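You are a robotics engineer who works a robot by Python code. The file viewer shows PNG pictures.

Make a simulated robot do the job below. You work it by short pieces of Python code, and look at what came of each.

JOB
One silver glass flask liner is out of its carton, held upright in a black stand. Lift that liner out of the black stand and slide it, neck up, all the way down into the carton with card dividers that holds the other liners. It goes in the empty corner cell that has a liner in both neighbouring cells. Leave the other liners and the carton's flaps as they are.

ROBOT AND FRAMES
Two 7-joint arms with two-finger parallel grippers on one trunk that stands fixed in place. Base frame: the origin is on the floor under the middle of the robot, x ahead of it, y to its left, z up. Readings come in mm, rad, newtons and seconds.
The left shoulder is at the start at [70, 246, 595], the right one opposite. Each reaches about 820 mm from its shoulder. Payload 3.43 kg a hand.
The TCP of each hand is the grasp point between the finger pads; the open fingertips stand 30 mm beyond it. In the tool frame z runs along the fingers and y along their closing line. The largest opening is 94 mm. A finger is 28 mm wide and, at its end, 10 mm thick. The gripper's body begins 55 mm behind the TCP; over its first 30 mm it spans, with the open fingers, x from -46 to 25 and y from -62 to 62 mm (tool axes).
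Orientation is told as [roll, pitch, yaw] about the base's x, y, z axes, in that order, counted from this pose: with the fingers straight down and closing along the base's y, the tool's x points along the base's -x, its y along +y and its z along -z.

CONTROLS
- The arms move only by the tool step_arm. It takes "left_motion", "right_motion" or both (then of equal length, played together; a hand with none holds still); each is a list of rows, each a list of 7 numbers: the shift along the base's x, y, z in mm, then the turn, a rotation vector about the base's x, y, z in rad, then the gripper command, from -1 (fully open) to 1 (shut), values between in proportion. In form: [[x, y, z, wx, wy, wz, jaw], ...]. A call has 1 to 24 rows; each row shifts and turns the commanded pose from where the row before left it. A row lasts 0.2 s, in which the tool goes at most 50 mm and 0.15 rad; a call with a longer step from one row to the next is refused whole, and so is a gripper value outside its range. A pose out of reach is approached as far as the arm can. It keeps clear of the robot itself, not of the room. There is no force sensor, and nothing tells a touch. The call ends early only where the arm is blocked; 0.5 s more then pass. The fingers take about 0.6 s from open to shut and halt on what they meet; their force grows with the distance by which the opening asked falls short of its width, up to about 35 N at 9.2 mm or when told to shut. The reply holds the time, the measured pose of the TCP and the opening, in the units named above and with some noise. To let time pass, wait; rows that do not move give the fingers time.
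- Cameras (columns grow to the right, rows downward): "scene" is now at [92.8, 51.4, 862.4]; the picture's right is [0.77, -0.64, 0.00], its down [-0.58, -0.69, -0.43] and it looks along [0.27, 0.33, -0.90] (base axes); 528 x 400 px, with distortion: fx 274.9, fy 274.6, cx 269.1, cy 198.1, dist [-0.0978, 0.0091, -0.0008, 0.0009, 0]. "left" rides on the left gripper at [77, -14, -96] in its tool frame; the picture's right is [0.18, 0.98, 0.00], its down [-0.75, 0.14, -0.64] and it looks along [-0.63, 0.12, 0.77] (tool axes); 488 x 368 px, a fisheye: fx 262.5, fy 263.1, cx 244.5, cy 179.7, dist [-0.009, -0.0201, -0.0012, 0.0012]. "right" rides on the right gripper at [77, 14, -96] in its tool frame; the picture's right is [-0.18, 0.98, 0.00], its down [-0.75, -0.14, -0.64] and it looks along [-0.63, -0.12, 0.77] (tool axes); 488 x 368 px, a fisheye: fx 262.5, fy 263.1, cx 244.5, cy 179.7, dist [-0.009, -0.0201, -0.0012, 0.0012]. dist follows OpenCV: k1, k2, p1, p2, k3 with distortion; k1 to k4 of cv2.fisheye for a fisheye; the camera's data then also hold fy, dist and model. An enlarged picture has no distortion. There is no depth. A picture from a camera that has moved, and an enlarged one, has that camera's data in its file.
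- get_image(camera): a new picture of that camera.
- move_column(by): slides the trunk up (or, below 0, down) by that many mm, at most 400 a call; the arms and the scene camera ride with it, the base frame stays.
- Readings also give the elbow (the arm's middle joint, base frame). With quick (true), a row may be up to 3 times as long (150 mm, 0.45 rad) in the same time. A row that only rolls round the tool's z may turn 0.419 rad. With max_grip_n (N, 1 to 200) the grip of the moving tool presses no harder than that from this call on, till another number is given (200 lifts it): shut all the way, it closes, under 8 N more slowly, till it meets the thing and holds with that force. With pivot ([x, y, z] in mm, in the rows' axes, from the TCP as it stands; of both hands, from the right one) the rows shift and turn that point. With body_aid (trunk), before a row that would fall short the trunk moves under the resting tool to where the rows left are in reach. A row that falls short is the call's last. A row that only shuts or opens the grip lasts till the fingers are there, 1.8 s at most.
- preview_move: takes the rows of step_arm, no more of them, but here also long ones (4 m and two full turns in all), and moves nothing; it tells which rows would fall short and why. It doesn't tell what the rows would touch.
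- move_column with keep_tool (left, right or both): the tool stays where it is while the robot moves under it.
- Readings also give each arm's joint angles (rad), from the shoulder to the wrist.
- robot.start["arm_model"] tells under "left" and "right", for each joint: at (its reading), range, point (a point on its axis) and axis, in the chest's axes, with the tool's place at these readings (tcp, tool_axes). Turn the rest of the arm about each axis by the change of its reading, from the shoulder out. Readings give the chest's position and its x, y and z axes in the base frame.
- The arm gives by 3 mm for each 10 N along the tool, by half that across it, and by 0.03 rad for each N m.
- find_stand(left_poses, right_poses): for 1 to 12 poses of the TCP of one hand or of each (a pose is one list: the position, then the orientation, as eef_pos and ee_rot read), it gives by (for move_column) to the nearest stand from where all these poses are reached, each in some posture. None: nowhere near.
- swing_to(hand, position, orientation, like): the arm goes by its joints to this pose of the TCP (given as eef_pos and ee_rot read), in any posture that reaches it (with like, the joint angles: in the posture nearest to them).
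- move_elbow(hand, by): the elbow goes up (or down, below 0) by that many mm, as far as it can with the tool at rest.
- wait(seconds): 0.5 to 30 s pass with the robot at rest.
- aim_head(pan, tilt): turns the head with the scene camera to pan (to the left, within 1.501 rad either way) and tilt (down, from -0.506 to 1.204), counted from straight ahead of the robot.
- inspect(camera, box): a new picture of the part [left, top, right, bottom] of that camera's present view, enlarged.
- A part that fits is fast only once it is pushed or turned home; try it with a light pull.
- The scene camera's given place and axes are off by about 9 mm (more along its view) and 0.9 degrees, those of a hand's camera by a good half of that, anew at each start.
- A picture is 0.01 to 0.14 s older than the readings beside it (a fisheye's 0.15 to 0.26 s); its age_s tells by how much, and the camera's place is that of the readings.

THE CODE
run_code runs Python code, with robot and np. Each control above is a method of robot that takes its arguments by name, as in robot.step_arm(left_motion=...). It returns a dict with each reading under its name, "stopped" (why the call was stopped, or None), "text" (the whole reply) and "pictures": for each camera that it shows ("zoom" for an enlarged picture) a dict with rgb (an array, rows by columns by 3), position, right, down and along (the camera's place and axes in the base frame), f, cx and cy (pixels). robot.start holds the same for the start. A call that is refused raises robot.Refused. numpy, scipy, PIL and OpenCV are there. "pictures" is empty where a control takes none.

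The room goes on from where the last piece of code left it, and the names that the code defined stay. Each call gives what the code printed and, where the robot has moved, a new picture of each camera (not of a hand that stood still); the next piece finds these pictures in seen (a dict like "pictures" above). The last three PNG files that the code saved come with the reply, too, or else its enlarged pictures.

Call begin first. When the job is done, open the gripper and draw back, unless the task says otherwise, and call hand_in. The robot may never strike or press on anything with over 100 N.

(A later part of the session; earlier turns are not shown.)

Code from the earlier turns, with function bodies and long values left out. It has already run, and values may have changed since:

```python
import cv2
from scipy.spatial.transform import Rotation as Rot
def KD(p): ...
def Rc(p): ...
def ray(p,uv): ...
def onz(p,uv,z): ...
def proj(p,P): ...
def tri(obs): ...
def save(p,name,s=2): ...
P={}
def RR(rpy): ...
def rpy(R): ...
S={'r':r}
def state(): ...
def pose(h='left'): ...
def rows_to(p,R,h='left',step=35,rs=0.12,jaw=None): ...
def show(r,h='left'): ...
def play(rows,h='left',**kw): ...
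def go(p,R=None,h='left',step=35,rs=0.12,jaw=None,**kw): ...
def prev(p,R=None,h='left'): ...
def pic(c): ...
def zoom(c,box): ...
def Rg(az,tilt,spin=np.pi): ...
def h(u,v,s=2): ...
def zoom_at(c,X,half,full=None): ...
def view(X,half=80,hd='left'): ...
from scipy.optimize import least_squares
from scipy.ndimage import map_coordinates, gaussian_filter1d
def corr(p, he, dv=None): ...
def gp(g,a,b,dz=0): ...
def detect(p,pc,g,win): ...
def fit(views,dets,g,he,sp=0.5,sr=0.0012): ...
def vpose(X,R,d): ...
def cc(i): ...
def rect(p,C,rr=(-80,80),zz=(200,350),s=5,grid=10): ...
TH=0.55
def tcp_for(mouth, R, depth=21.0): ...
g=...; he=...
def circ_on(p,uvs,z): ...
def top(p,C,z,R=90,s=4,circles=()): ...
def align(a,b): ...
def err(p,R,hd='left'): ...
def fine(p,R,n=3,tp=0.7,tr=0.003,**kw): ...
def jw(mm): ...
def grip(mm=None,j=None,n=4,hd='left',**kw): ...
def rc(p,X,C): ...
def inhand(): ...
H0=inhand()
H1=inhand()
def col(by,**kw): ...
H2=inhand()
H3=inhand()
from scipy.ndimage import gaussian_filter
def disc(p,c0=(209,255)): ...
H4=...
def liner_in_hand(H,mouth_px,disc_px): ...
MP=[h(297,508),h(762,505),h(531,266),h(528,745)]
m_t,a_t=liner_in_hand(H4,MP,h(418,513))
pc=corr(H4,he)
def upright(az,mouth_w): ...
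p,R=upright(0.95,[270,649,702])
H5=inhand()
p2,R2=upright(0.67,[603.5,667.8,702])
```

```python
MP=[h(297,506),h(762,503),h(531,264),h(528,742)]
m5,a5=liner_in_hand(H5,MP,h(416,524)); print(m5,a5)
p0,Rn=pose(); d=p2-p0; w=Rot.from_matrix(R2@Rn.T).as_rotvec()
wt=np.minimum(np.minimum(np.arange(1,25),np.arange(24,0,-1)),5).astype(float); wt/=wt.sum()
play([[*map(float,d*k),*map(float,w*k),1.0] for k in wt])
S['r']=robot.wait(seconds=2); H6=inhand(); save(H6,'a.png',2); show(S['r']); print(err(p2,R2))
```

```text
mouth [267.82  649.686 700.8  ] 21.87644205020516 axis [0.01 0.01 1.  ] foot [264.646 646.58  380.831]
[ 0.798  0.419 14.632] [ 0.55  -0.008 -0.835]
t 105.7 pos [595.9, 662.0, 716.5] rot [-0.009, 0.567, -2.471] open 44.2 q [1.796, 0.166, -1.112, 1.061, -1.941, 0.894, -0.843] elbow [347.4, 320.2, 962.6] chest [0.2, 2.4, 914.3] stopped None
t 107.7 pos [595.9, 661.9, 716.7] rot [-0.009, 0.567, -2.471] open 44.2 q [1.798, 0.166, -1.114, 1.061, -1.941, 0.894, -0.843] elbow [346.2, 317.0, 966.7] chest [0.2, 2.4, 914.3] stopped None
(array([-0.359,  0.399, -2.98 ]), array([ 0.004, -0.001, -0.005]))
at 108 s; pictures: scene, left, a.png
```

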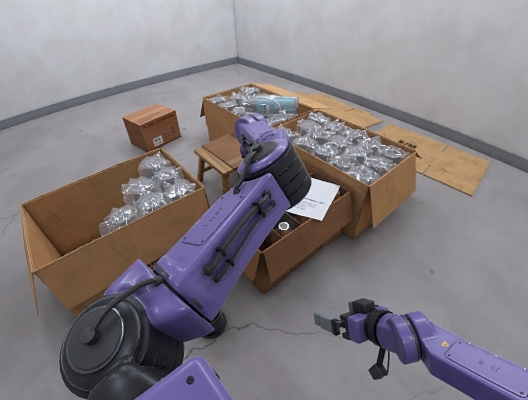

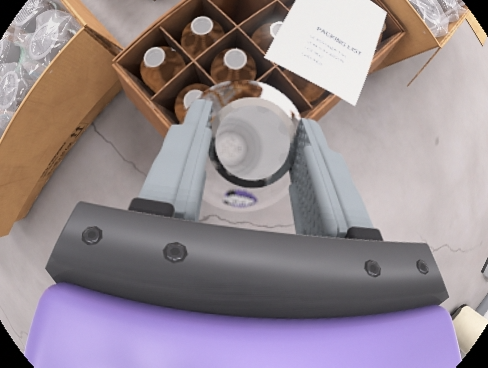

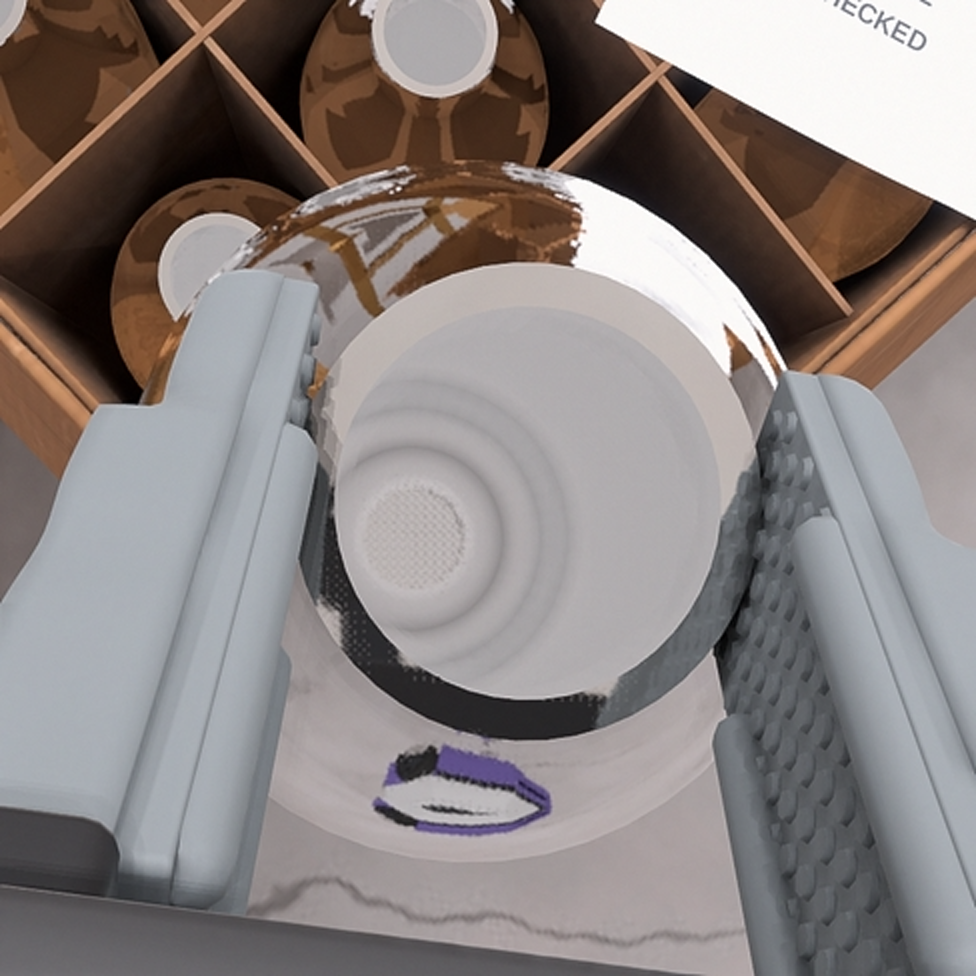

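```python
MP=[h(297,504),h(762,501),h(531,262),h(528,740)]
m6,a6=liner_in_hand(H6,MP,h(415,535)); print(m6,a6)
P['rf']=pic('right')
P['rg']=zoom_at('right',[603,668,380],75); save(P['rg'],'a.png',2)
save(rect(P['rg'],[603.5,667.8],(-130,130),(260,560),s=3.4,grid=20),'b.png',1); print(P['rg']['position'])
```

```text
mouth [603.267 670.051 704.801] 21.707493168775468 axis [0.019 0.017 1.   ] foot [597.097 664.458 384.909]
[ 2.75  -1.665 15.874] [ 0.559 -0.009 -0.829]
right dir [ 0.941 -0.338]
[388.9  69.7 618.9]
at 108 s; pictures: a.png, b.png
```

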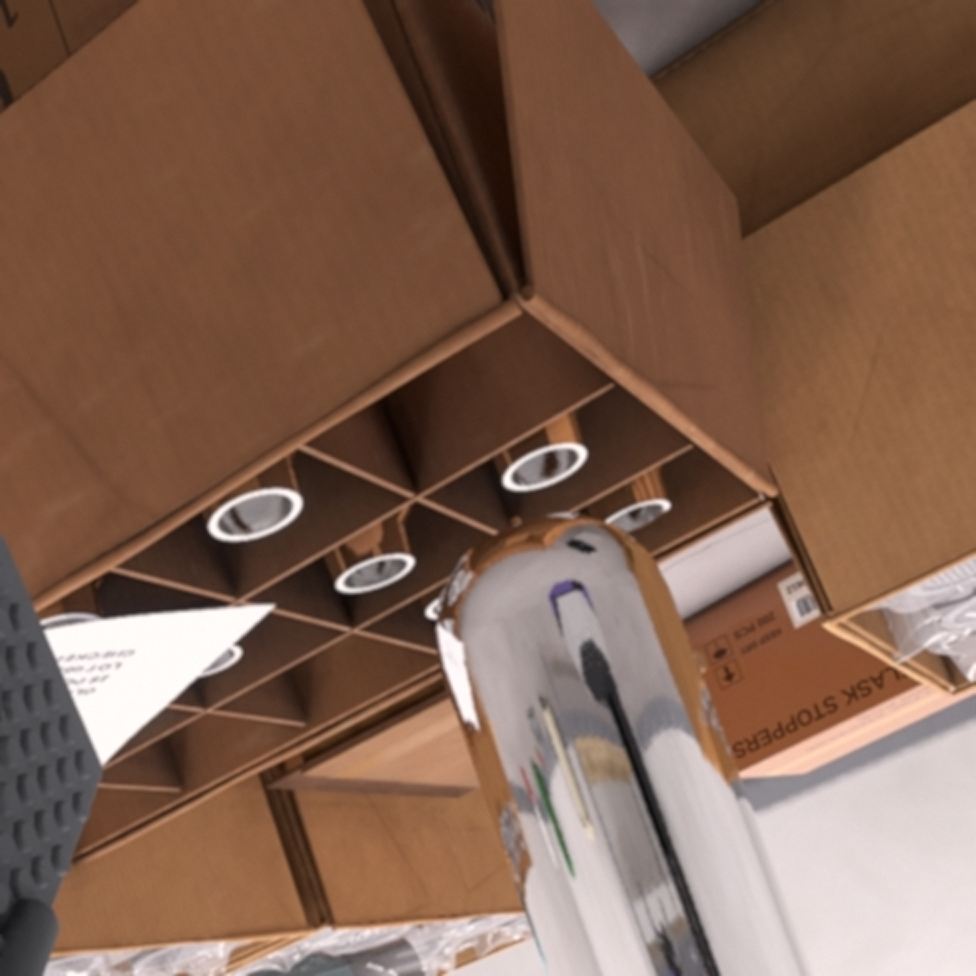

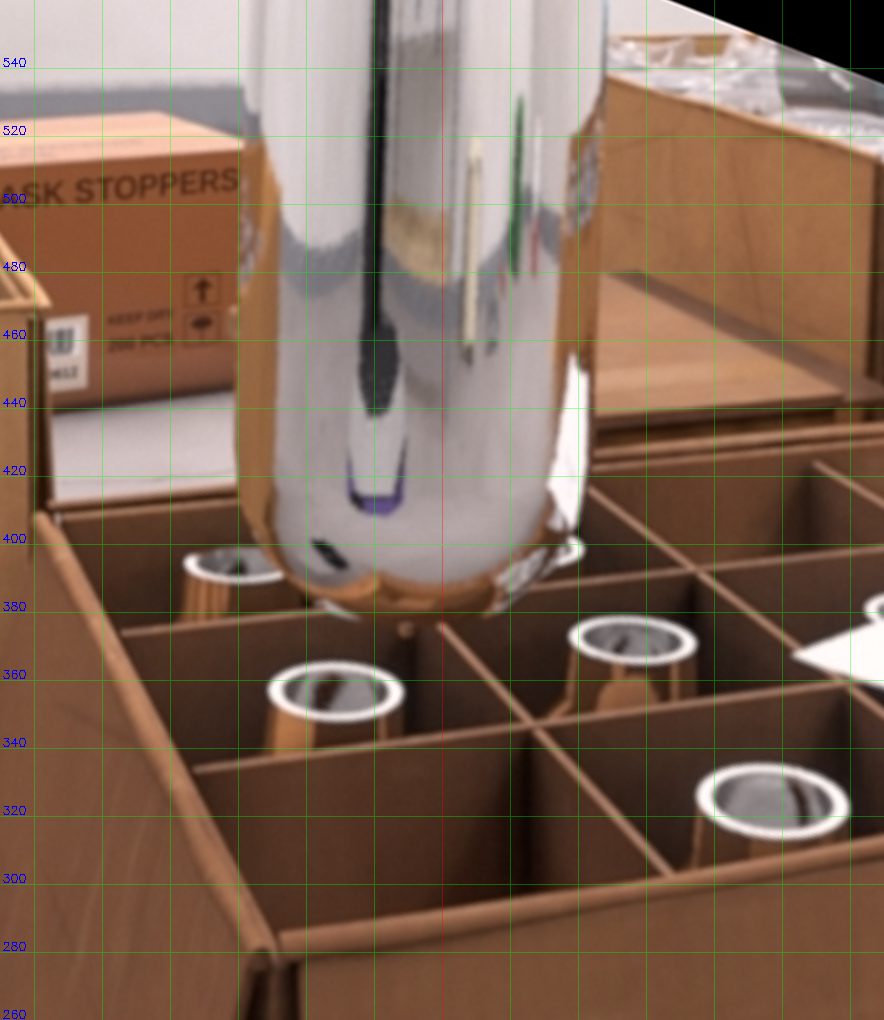

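```python
RO=[(P['rg'],[((0,0),h(415,497)),((1,1),h(354,631)),((-0.98,0),h(613,385)),((-0.98,1),h(692,447)),((2,1),h(209,711)),((2,2-0.02),h(307,723))])]
for ab,uv in RO[0][1]: print(ab,proj(P['rg'],gp(g,*ab))[0],uv)
def fitR(p,obs,he0=np.zeros(6)):
    def res(x):
        pc=corr(p,x); return np.r_[(x[:3]-he0[:3])/4,(x[3:]-he0[3:])/0.007,np.concatenate([(proj(pc,gp(g,*ab))[0]-uv)/0.6 for ab,uv in obs])]
    o=least_squares(res,he0,x_scale=[1,1,1,.002,.002,.002]); return o.x,np.sqrt(np.diag(np.linalg.inv(o.jac.T@o.jac))),o.fun
heR,sdR,fR=fitR(*RO[0]); print(heR,sdR,fR)
P['rg2']=zoom_at('right',[603,668,470],110)
def drawcyl(im,C0,slope,zz,rr,s):
    for z in np.arange(430,620,10):
        for sg in(-1,1): cv2.circle(im,(int(round((C0+slope*(z-385)+sg*51.6-rr)*s)),int(round((zz-z)*s))),1,(255,0,0),-1)
    return im
save(rect(corr(P['rg2'],heR),[603.5,667.8],(-130,130),(260,720),s=2.6,grid=20),'b.png',1)
```

```text
(0, 0) [207.076 260.452] (207.25, 248.25)
(1, 1) [176.521 325.639] (176.75, 315.25)
(-0.98, 0) [303.902 202.668] (306.25, 192.25)
(-0.98, 1) [343.35 231.34] (345.75, 223.25)
(2, 1) [104.422 366.392] (104.25, 355.25)
(2, 1.98) [153.828 372.015] (153.25, 361.25)
[ 1.477  4.09   1.689 -0.007  0.    -0.015] [2.232 2.445 2.018 0.003 0.002 0.003] [ 0.369  1.023  0.422 -1.058  0.043 -2.188  1.294  1.603 -0.135 -0.394 -0.293  0.006 -0.566 -1.457 -0.657 -0.437  0.316  0.792]
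right dir [ 0.941 -0.337]
at 108 s; pictures: b.png
```

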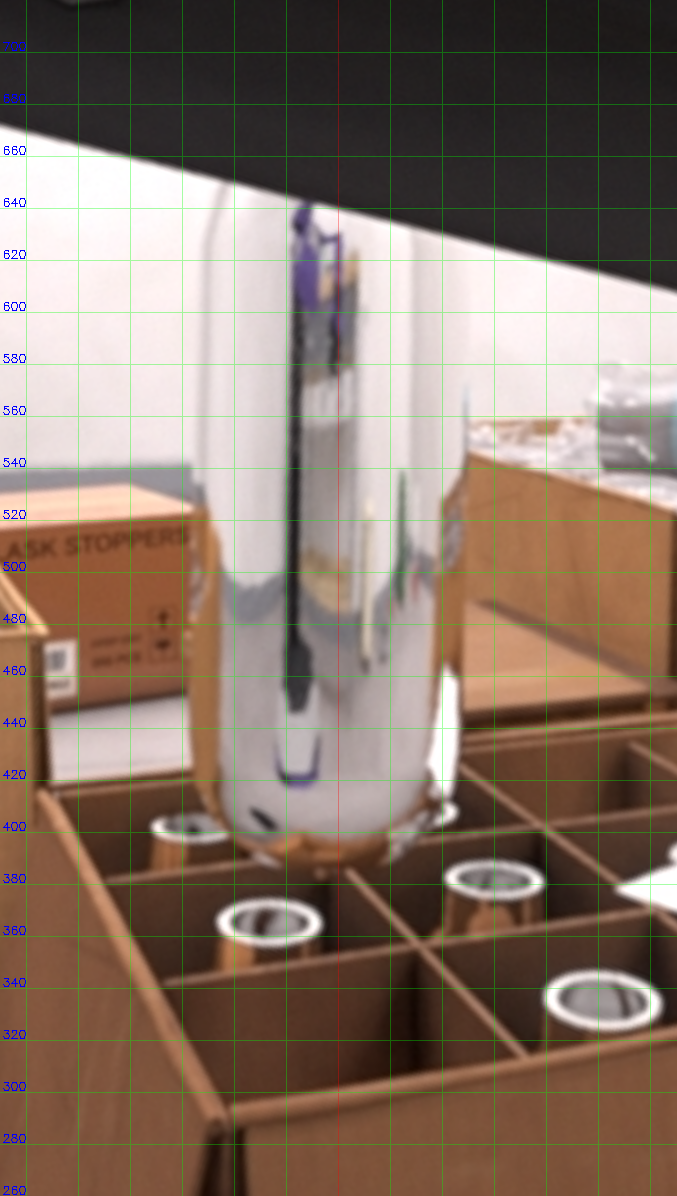

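```python
def meas(disc_px,MP=MP,n=3):
    out=[]
    for i in range(n):
        r=robot.wait(seconds=0.5);S['r']=r; H=inhand(); pc=corr(H,he); zm=pc['position'][2]-(pose_ref)
        c,rad=circ_on(pc,MP,zm); bi=onz(pc,disc_px,zm-302); a=np.r_[c,zm]-bi; a/=np.linalg.norm(a); mw=np.r_[c,zm]-2*a
        out.append(np.r_[mw,a[:2],(mw-a*275)[:2],(mw-a*85)[:2],rad,pose()[0]])
    out=np.array(out); m=out.mean(0)
    print('mouth',m[:3],'slope',m[3:5],'low-cell',m[5:7]-CELL,'high-cell',m[7:9]-CELL,'rad',m[9].round(2),'tcp',m[10:],'sd',out.std(0)[:2]); return m,H
CELL=np.array([603.5,667.8])
pose_ref=corr(H5,he)['position'][2]-702.8; print(pose_ref)
m,H=meas(h(415,535))
d=CELL+[-0.7,-0.7]-m[5:7]; print(d)
play([[d[0]/4,d[1]/4,0,0,0,0,1.0]]*4)
col(-30)
m,H=meas(h(415,535)); save(H,'a.png',2)
P['rg']=zoom_at('right',[603,668,380],75)
save(rect(corr(P['rg'],heR),CELL,(-130,130),(260,520),s=3.4,grid=20),'b.png',1)
```

```text
124.99730405501793
mouth [603.359 669.982 703.8  ] slope [0.02  0.017] low-cell [-5.516 -2.567] high-cell [-1.802  0.714] rad 21.88 tcp [595.833 661.9   716.7  ] sd [0.    0.006]
[4.816 1.867]
t 110.1 pos [598.5, 663.0, 715.3] rot [-0.011, 0.567, -2.473] open 44.2 q [1.785, 0.175, -1.119, 1.035, -1.948, 0.899, -0.824] elbow [347.8, 321.6, 963.3] chest [0.3, 2.4, 914.3] stopped None
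t 111.2 pos [599.6, 662.8, 686.7] rot [-0.009, 0.567, -2.471] open 44.2 q [1.791, 0.18, -1.105, 1.03, -1.96, 0.89, -0.817] elbow [343.8, 326.6, 936.4] chest [0.5, -0.1, 886.2] stopped None
mouth [607.676 669.516 674.273] slope [0.02  0.018] low-cell [-1.359 -3.353] high-cell [2.465 0.149] rad 21.88 tcp [599.5   662.867 686.767] sd [0.011 0.   ]
right dir [ 0.941 -0.337]
at 113 s; pictures: scene, right, left, a.png, b.png
```

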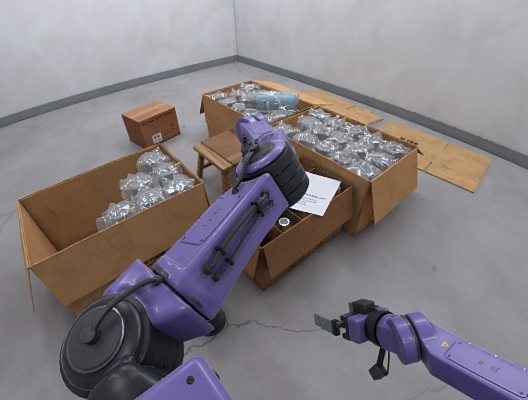

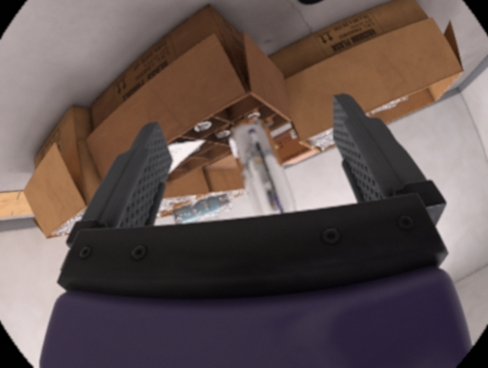

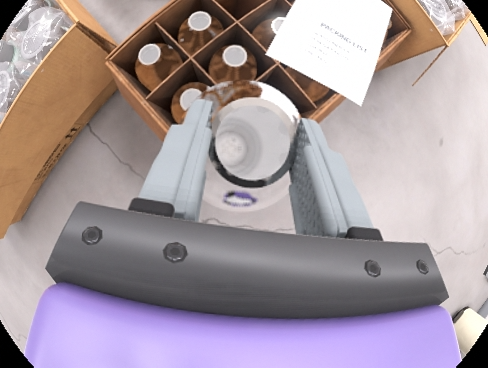

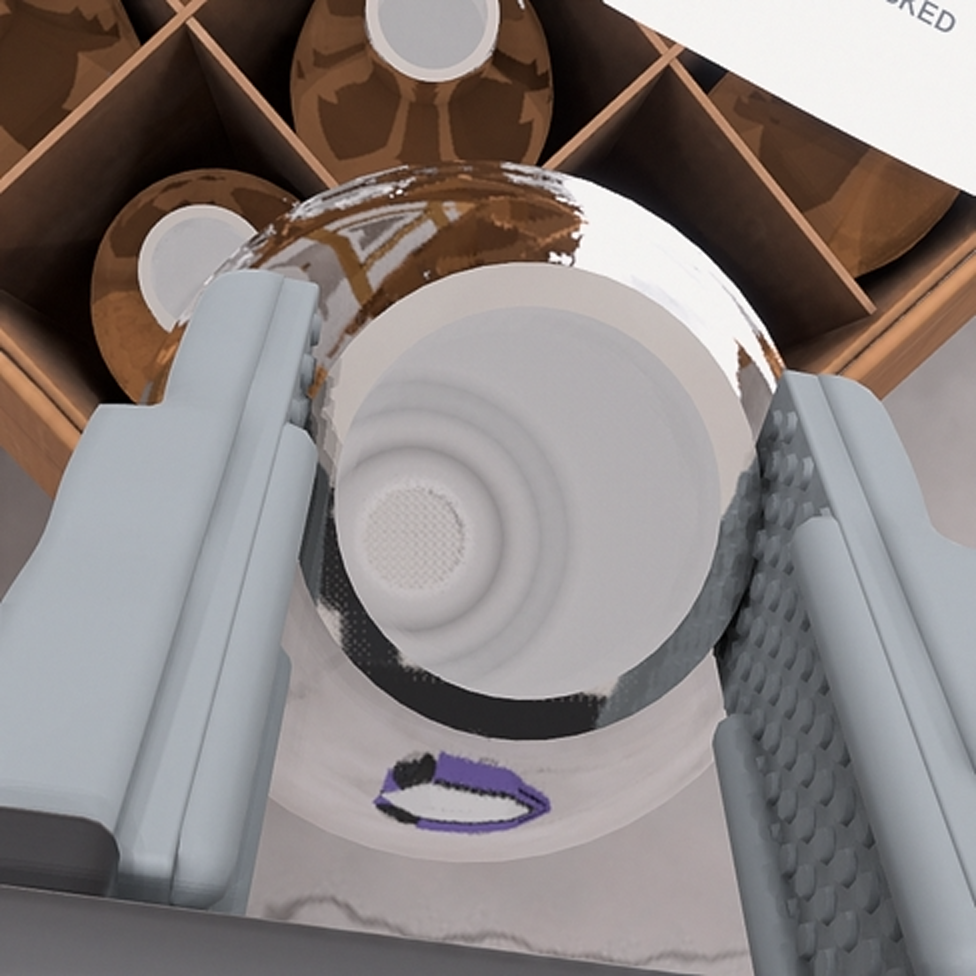

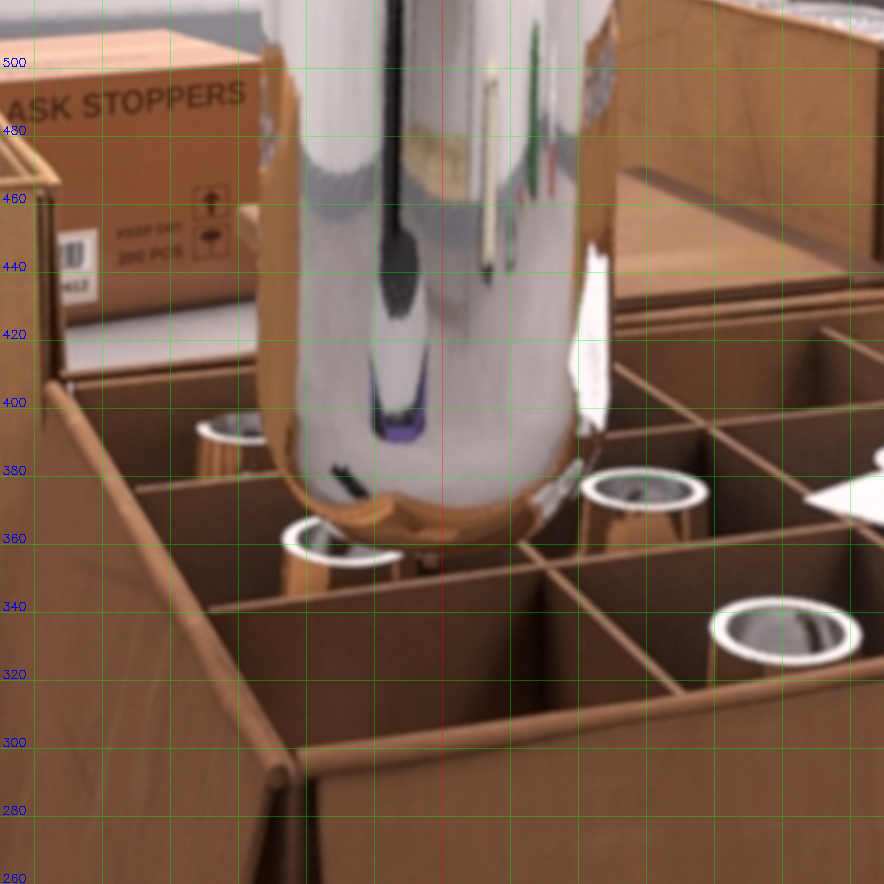

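```python
def rel(disc_px,MP=MP,box=[110,0,350,240],dbg=False):
    Z=zoom('left',box); H=inhand(); dv=np.zeros(6)
    # mask: leave out points hidden by the liner and the fingers
    Hc=corr(H,he)
    def ok(u):
        o,d=ray(corr(Z,he),u); q=proj(Hc,o+d*300)[0]*2
        if np.hypot(q[0]-478,q[1]-512)<375: return False
        if q[1]>250 and 60<q[0]<340: return False
        if q[1]>350 and (q[0]>740 or q[0]<340): return False
        return True
    for win in (6,4):
        D=[d for d in detect(Z,corr(Z,he,dv),g,win) if ok(d[2])]
        U=np.array([d[2] for d in D])
        def res(x):
            pc=corr(Z,he,x); A=proj(pc,[gp(g,*d[0]) for d in D]);B=proj(pc,[gp(g,*d[1]) for d in D]);T=B-A;T/=np.linalg.norm(T,axis=1)[:,None]
            return np.r_[x[:3]/1.0,x[3:]/0.002,(T[:,0]*(U-A)[:,1]-T[:,1]*(U-A)[:,0])/0.5]
        o=least_squares(res,dv,loss='soft_l1',x_scale=[1,1,1,.002,.002,.002]); dv=o.x
    pc=corr(H,he,dv); zm=pc['position'][2]-pose_ref
    c,rad=circ_on(pc,MP,zm); bi=onz(pc,disc_px,zm-302); a=np.r_[c,zm]-bi; a/=np.linalg.norm(a); mw=np.r_[c,zm]-2*a
    print('n',len(D),'res',np.median(np.abs(o.fun[6:])).round(2),'dv',dv*[1,1,1,1e3,1e3,1e3])
    print('mouth-cell',mw[:2]-CELL,'z',mw[2].round(1),'slope',a[:2],'low-cell',(mw-a*275)[:2]-CELL,'high-cell',(mw-a*85)[:2]-CELL)
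    return mw,a,H
mw,a,H=rel(h(415,536))
```

```text
n 55 res 0.03 dv [-0.323 -0.056 -0.083  0.552 -0.844  0.026]
mouth-cell [3.944 2.113] z 674.4 slope [0.021 0.018] low-cell [-1.847 -2.902] high-cell [2.154 0.563]
at 113 s; pictures: 236_zoom.png, 237_zoom.png
```

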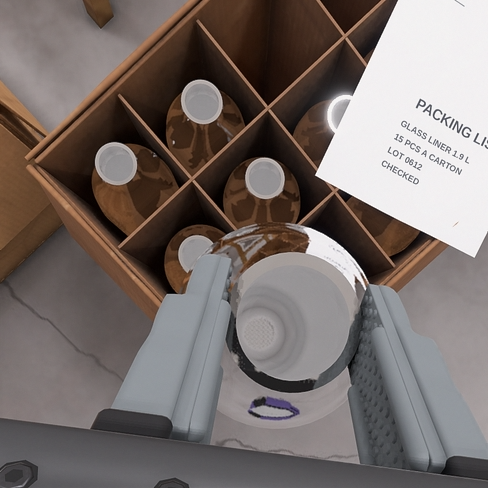

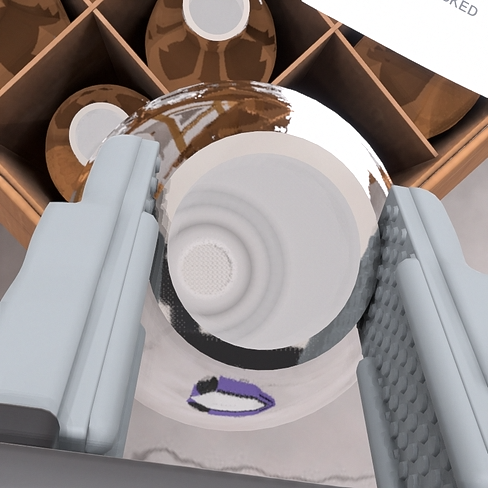

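```python
play([[0.5,0.9,0,0,0,0,1.0]]*3)
col(-20)
S['r']=robot.wait(seconds=0.5)
mw,a,H=rel(h(415,536))
P['rg']=zoom_at('right',[603,668,370],70)
def side(zz=(260,480),s=3.3): return rect(corr(zoom_at('right',[603,668,370],70),heR),CELL,(-110,110),zz,s=s,grid=20)
def both(H):
    b=side(); A=cv2.resize(H['rgb'],(b.shape[0],b.shape[0]),interpolation=cv2.INTER_CUBIC); save(np.hstack([A,b]),'b.png',1)
save(H,'a.png',2); save(side(),'b.png',1)
```

```text
t 113.7 pos [600.1, 667.5, 685.5] rot [-0.009, 0.567, -2.471] open 44.2 q [1.782, 0.194, -1.108, 1.007, -1.965, 0.895, -0.808] elbow [344.2, 330.7, 933.4] chest [0.4, -0.1, 886.1] stopped None
t 114.7 pos [600.4, 665.8, 667.0] rot [-0.009, 0.567, -2.473] open 44.2 q [1.789, 0.19, -1.108, 1.012, -1.972, 0.897, -0.808] elbow [346.8, 325.5, 907.7] chest [0.7, 0.7, 863.4] stopped None
n 55 res 0.18 dv [ 0.339  0.584 -0.725  0.906  0.81  -0.424]
mouth-cell [5.356 4.597] z 654.4 slope [0.021 0.018] low-cell [-0.519 -0.458] high-cell [3.54  3.035]
right dir [ 0.942 -0.335]
at 115 s; pictures: scene, right, left, a.png, b.png
```

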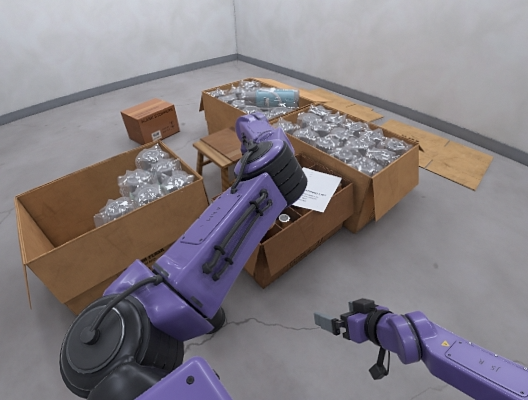

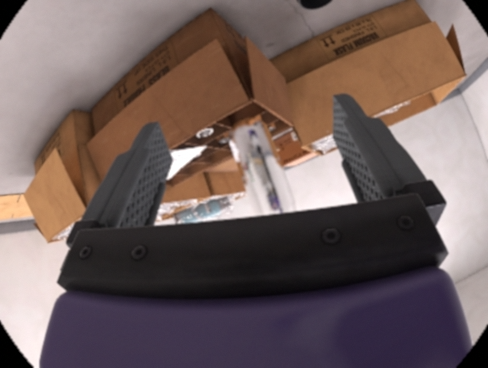

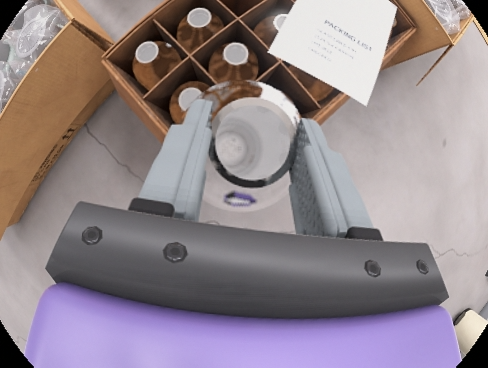

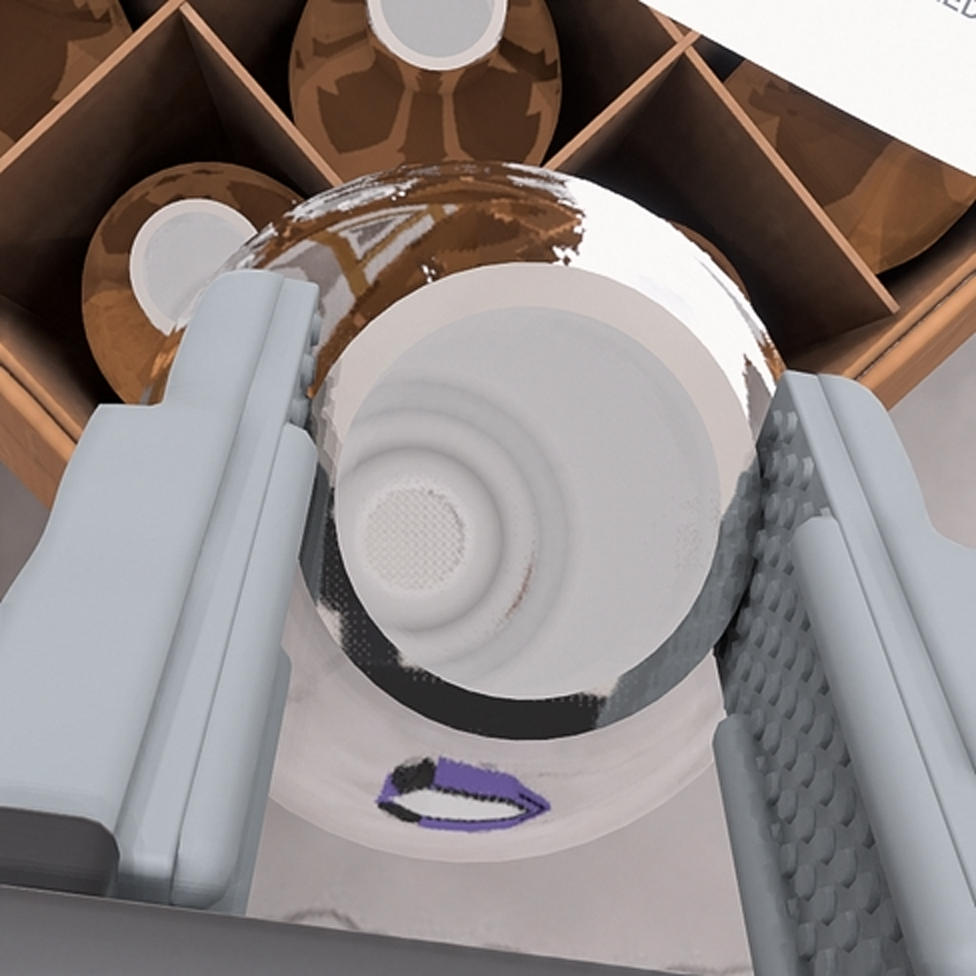

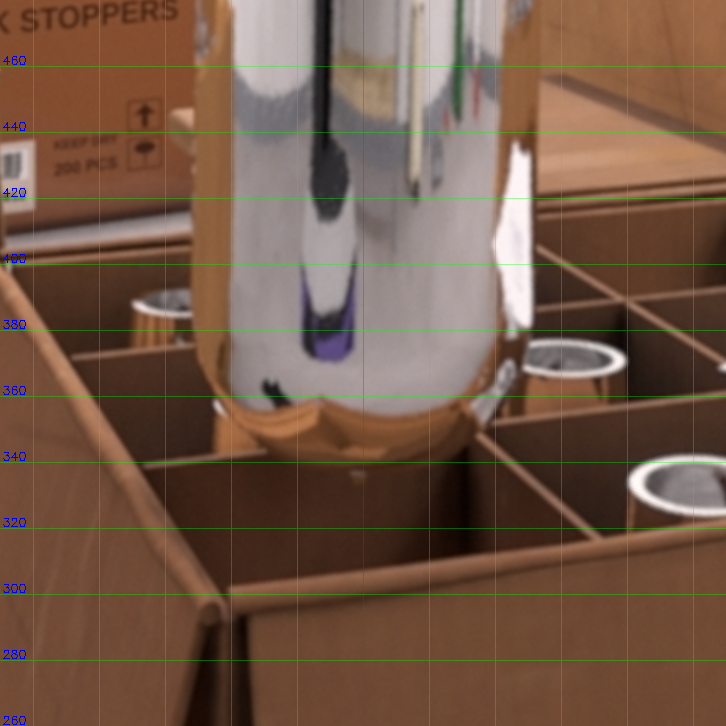

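```python
def edge(H,xs,y0,y1):
    gr=H['rgb'].astype(float)[y0:y1,xs].mean(1); d=np.linalg.norm(np.gradient(gaussian_filter1d(gr,0.8,axis=0),axis=0),axis=1)
    k=int(np.argmax(d[1:-1]))+1; return y0+k+0.5*(d[k-1]-d[k+1])/(d[k-1]-2*d[k]+d[k+1])
def sig(H): return np.array([edge(H,slice(260,270),120,143),edge(H,slice(260,270),338,360)])
ref=sig(H); print(ref)
def down(steps):
    for s in steps:
        r=robot.move_column(by=-float(s));S['r']=r
        S['r']=robot.wait(seconds=0.5); H=inhand(); sg=sig(H)
        print(s,S['r']['left_eef_pos'],S['r']['left_ee_rot'],S['r']['left_opening'],(sg-ref).round(2),r['stopped'])
        if r['stopped'] or np.abs(sg-ref).max()>2.0: print('STOP'); break
    return H
H=down([20,20,15,20])
mw,a,H=rel(h(415,536)); save(H,'a.png',2); save(side(),'b.png',1)
```

```text
[130.732 349.324]
20 [601.0, 666.5, 647.1] [-0.009, 0.567, -2.471] 44.2 [ 0.02 -0.03] None
20 [600.5, 667.8, 626.0] [-0.009, 0.567, -2.471] 44.2 [ 0.01 -0.08] None
15 [600.9, 666.6, 610.3] [-0.009, 0.567, -2.471] 44.2 [ 0.24 -0.1 ] None
20 [601.7, 666.9, 591.7] [-0.009, 0.567, -2.471] 44.2 [-9.1  -0.16] None
STOP
n 50 res 0.05 dv [ 0.391  0.221 -0.44  -0.083  0.355  0.616]
mouth-cell [5.178 4.702] z 579.1 slope [0.021 0.017] low-cell [-0.635  0.083] high-cell [3.381 3.274]
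right dir [ 0.94 -0.34]
at 121 s; pictures: scene, right, left, a.png, b.png
```

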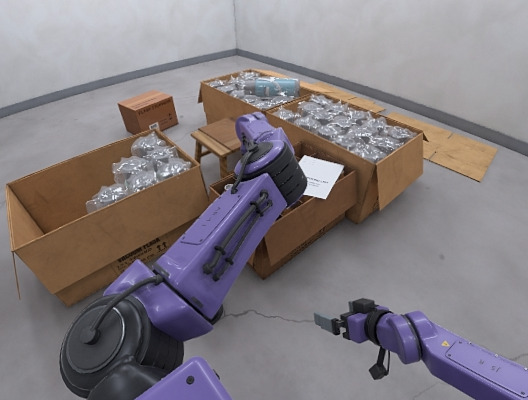

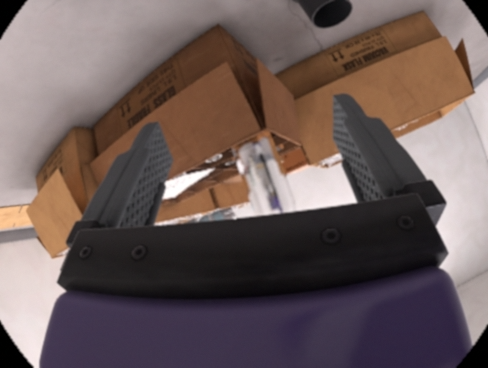

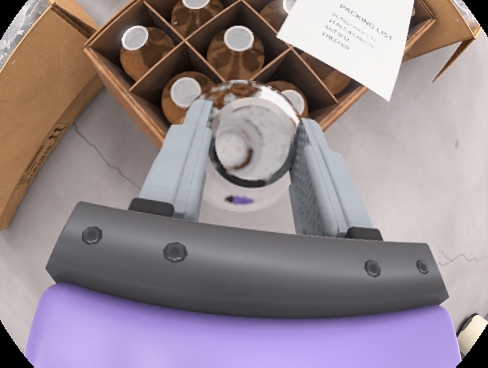

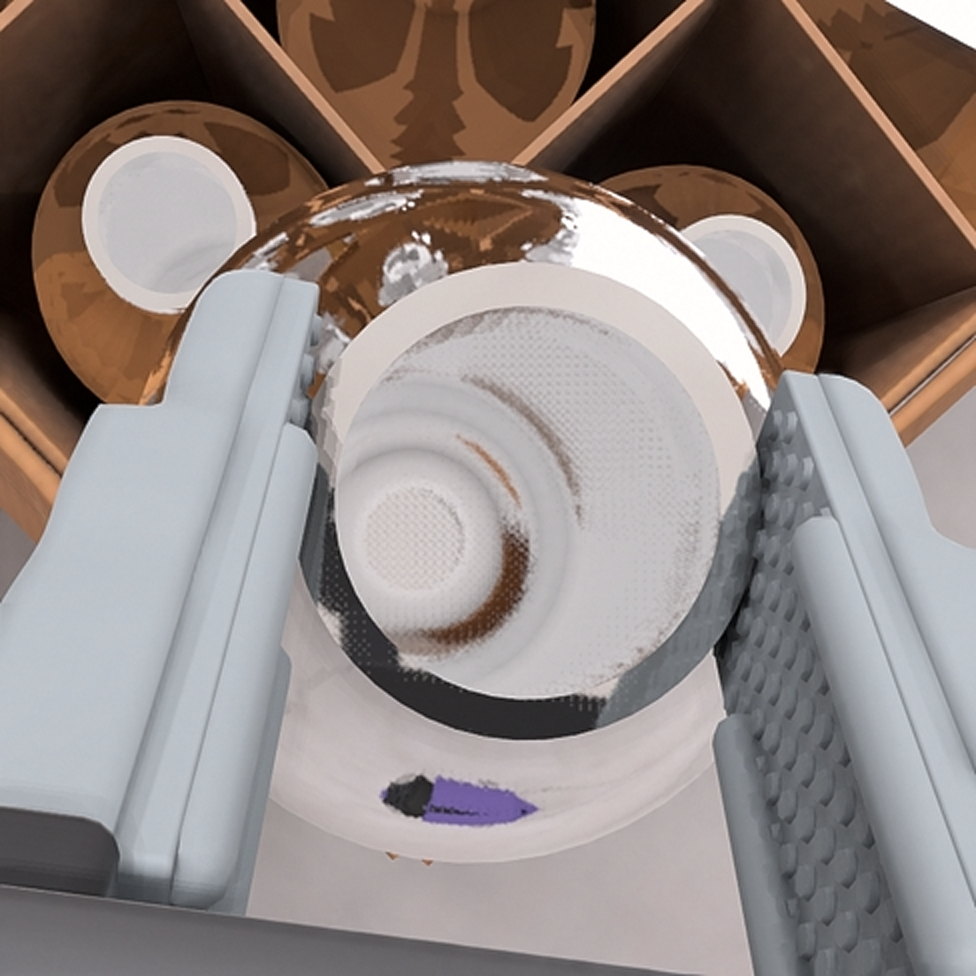

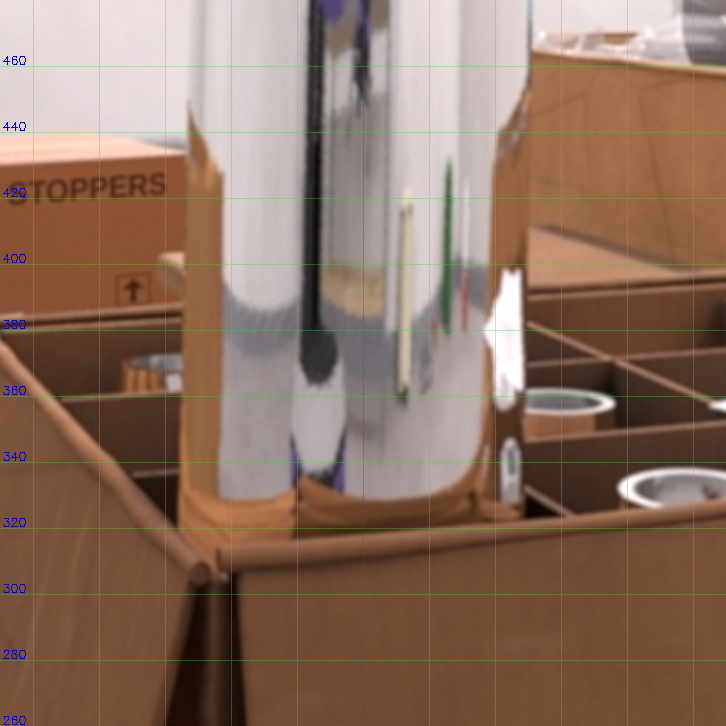

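```python
def sig(H): return np.array([edge(H,slice(260,270),338,360),edge(H,slice(260,270),360,382)])
ref=sig(H);print(ref)
play([[-0.5,-0.6,0,0,0,0,1.0]]*3)
H=down([30,30,30,30])
mw,a,H=rel(h(415,536)); save(H,'a.png',2)
```

```text
[349.166 369.431]
t 121.9 pos [600.7, 665.8, 590.5] rot [-0.009, 0.567, -2.473] open 44.2 q [1.789, 0.185, -1.114, 1.019, -1.963, 0.899, -0.815] elbow [346.2, 325.3, 834.2] chest [0.6, 0.8, 788.3] stopped None
30 [599.5, 664.2, 561.4] [-0.009, 0.567, -2.473] 44.2 [-0.05 -0.06] None
30 [599.1, 665.7, 531.8] [-0.009, 0.567, -2.471] 44.2 [-0.04 -0.05] None
30 [599.6, 665.6, 502.2] [-0.009, 0.567, -2.471] 44.2 [-0.04 -0.06] None
30 [599.4, 665.1, 471.8] [-0.009, 0.567, -2.473] 44.2 [-0.07 -0.08] None
n 29 res 0.07 dv [-0.888  0.024 -0.394  0.763 -0.094 -0.607]
mouth-cell [3.408 3.266] z 459.5 slope [0.021 0.018] low-cell [-2.311 -1.787] high-cell [1.64  1.704]
at 129 s; pictures: scene, right, left, a.png
```

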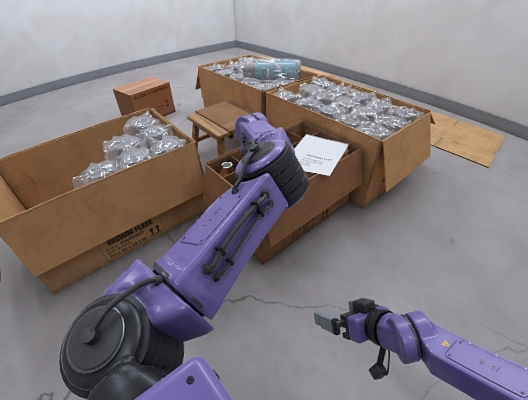

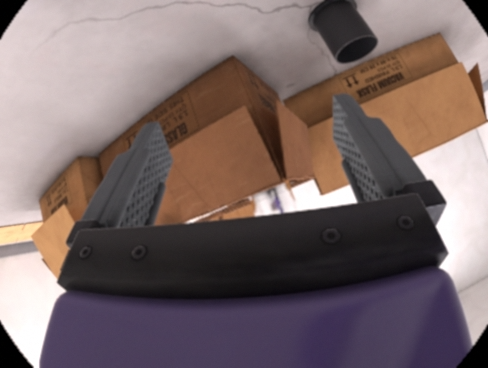

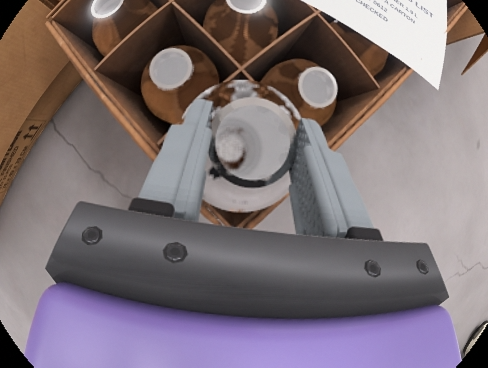

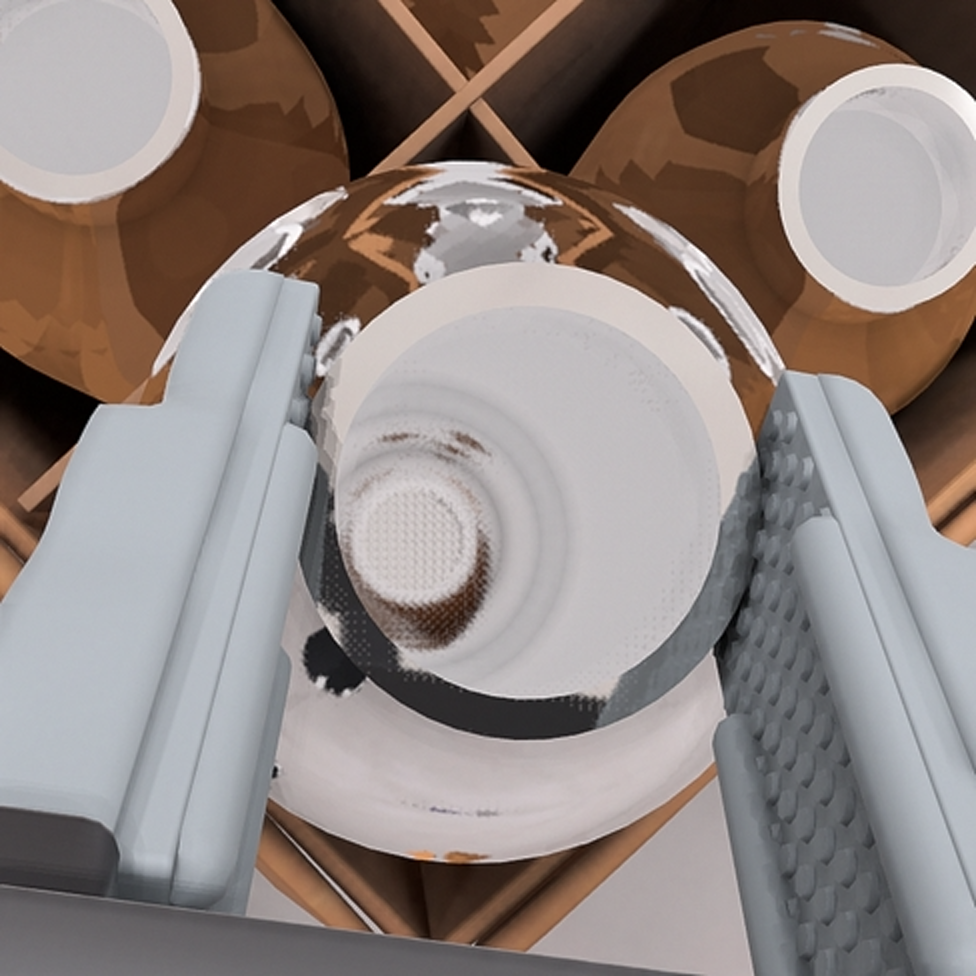

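```python
pr,Rr=pose('right'); prev(pr+[40,0,170],Rr,'right')
txt=robot.preview_move(right_motion=rows_to(pr+[40,0,170],Rr,'right'))['text']
if 'every row' in txt: go(pr+[40,0,170],Rr,'right',step=25); show(S['r'])
H=down([30,30,28])
mw,a,H=rel(h(415,536),box=[120,0,380,220]); save(H,'a.png',2); save(side((260,480)),'b.png',1)
```

```text
right hand would fall short: row 1, 2 (row 1: joint 7 at its end (1 is at the shoulder); short by 77.0 mm and 0.0 rad; another posture of the arm reaches the last pose; with body_aid the robot looks for a place from which the rows are in reach)
30 [598.5, 666.1, 441.6] [-0.009, 0.567, -2.471] 44.2 [-0.08 -0.1 ] None
30 [599.7, 664.8, 411.1] [-0.009, 0.567, -2.471] 44.2 [-0.1  -0.14] None
28 [598.7, 663.9, 384.5] [-0.009, 0.567, -2.471] 44.2 [-0.13 -0.12] None
n 24 res 0.03 dv [ 0.571  0.551 -1.043  0.276  0.978  0.353]
mouth-cell [3.216 2.916] z 371.6 slope [0.02  0.018] low-cell [-2.352 -1.939] high-cell [1.495 1.415]
right dir [ 0.942 -0.336]
at 134 s; pictures: scene, right, left, a.png, b.png
```

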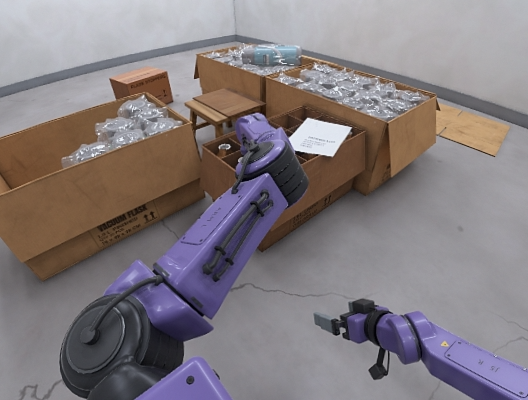

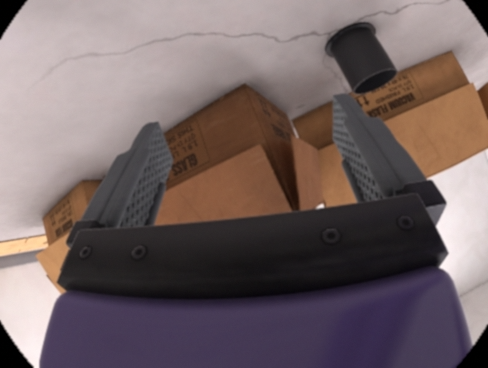

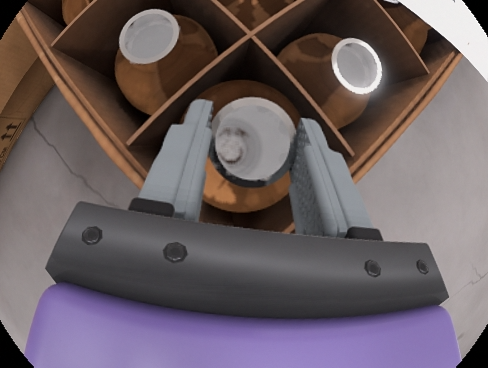

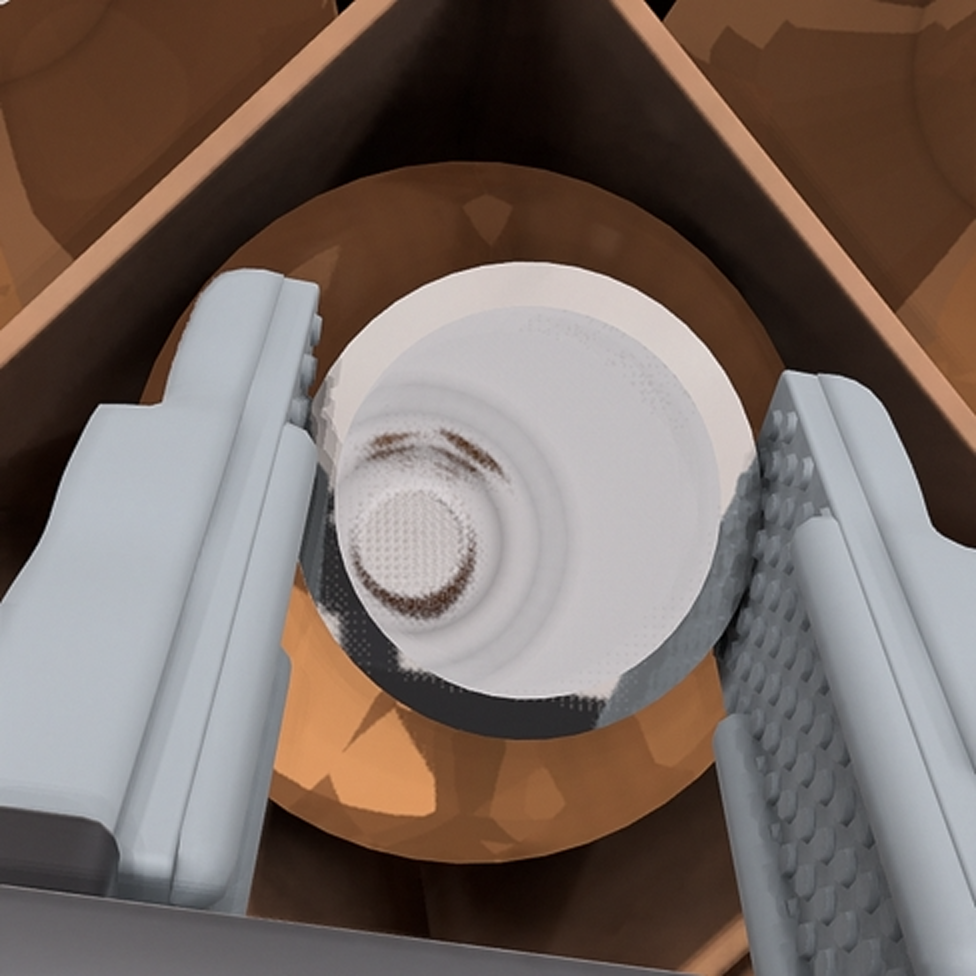

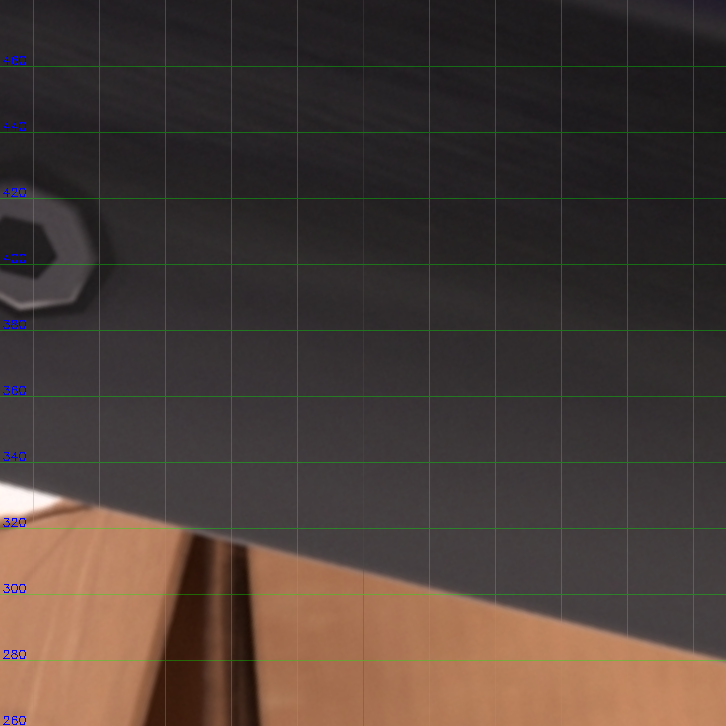

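```python
print(pose('right')[0],rpy(pose('right')[1]))
for az,t,sp in[(1.1,1.0,-0.5),(0.9,1.0,-0.7),(1.0,1.1,-0.9),(1.3,1.1,-0.3)]:
    R=Rg(az,t,sp); p=np.array([500,150,430.]); cam=p+R@[77,14,-96]; dd=R.T@(np.array([600,660,345])-cam)
    M=np.array([[-0.18,0.98,0],[-0.75,-0.14,-0.64],[-0.63,-0.12,0.77]]); c=M@dd; th=np.arctan2(np.hypot(*c[:2]),c[2])
    print(az,t,sp,'px',262*th*c[:2]/np.hypot(*c[:2])+[244,180]); prev(p,R,'right')
```

```text
[436.7 182.3 265.7] [ 0.325 -0.737  1.02 ]
1.1 1.0 -0.5 px [347.925  68.666]
every row is in reach
0.9 1.0 -0.7 px [384.255  17.145]
every row is in reach
1.0 1.1 -0.9 px [348.331  -3.621]
every row is in reach
1.3 1.1 -0.3 px [289.909  83.733]
every row is in reach
at 134 s; pictures: scene
```

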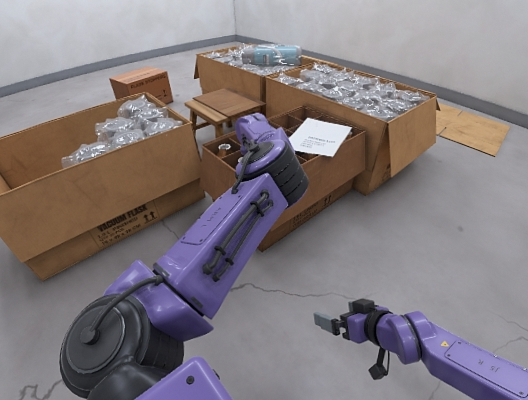

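```python
go([520,140,460],Rg(1.3,1.1,-0.3),'right',step=20,rs=0.08)
S['r']=robot.wait(seconds=0.5); show(S['r']); H=inhand(); print(sig(H)-ref)
save(side((260,480)),'b.png',1)
```

```text
t 136.1 pos [514.5, 141.9, 450.1] rot [0.501, -1.004, 0.734] open 94.0 q [1.648, 0.382, 1.375, 1.677, 1.607, 0.368, -3.023] elbow [349.8, -328.4, 596.8] chest [0.3, 0.1, 579.5] stopped None
t 136.6 pos [598.7, 663.8, 384.5] rot [-0.009, 0.567, -2.471] open 44.2 q [1.794, 0.182, -1.11, 1.028, -1.965, 0.897, -0.817] elbow [346.7, 323.6, 627.8] chest [0.3, 0.1, 579.5] stopped None
[-0.168 -0.149]
right dir [ 0.972 -0.236]
at 137 s; pictures: scene, right, b.png
```

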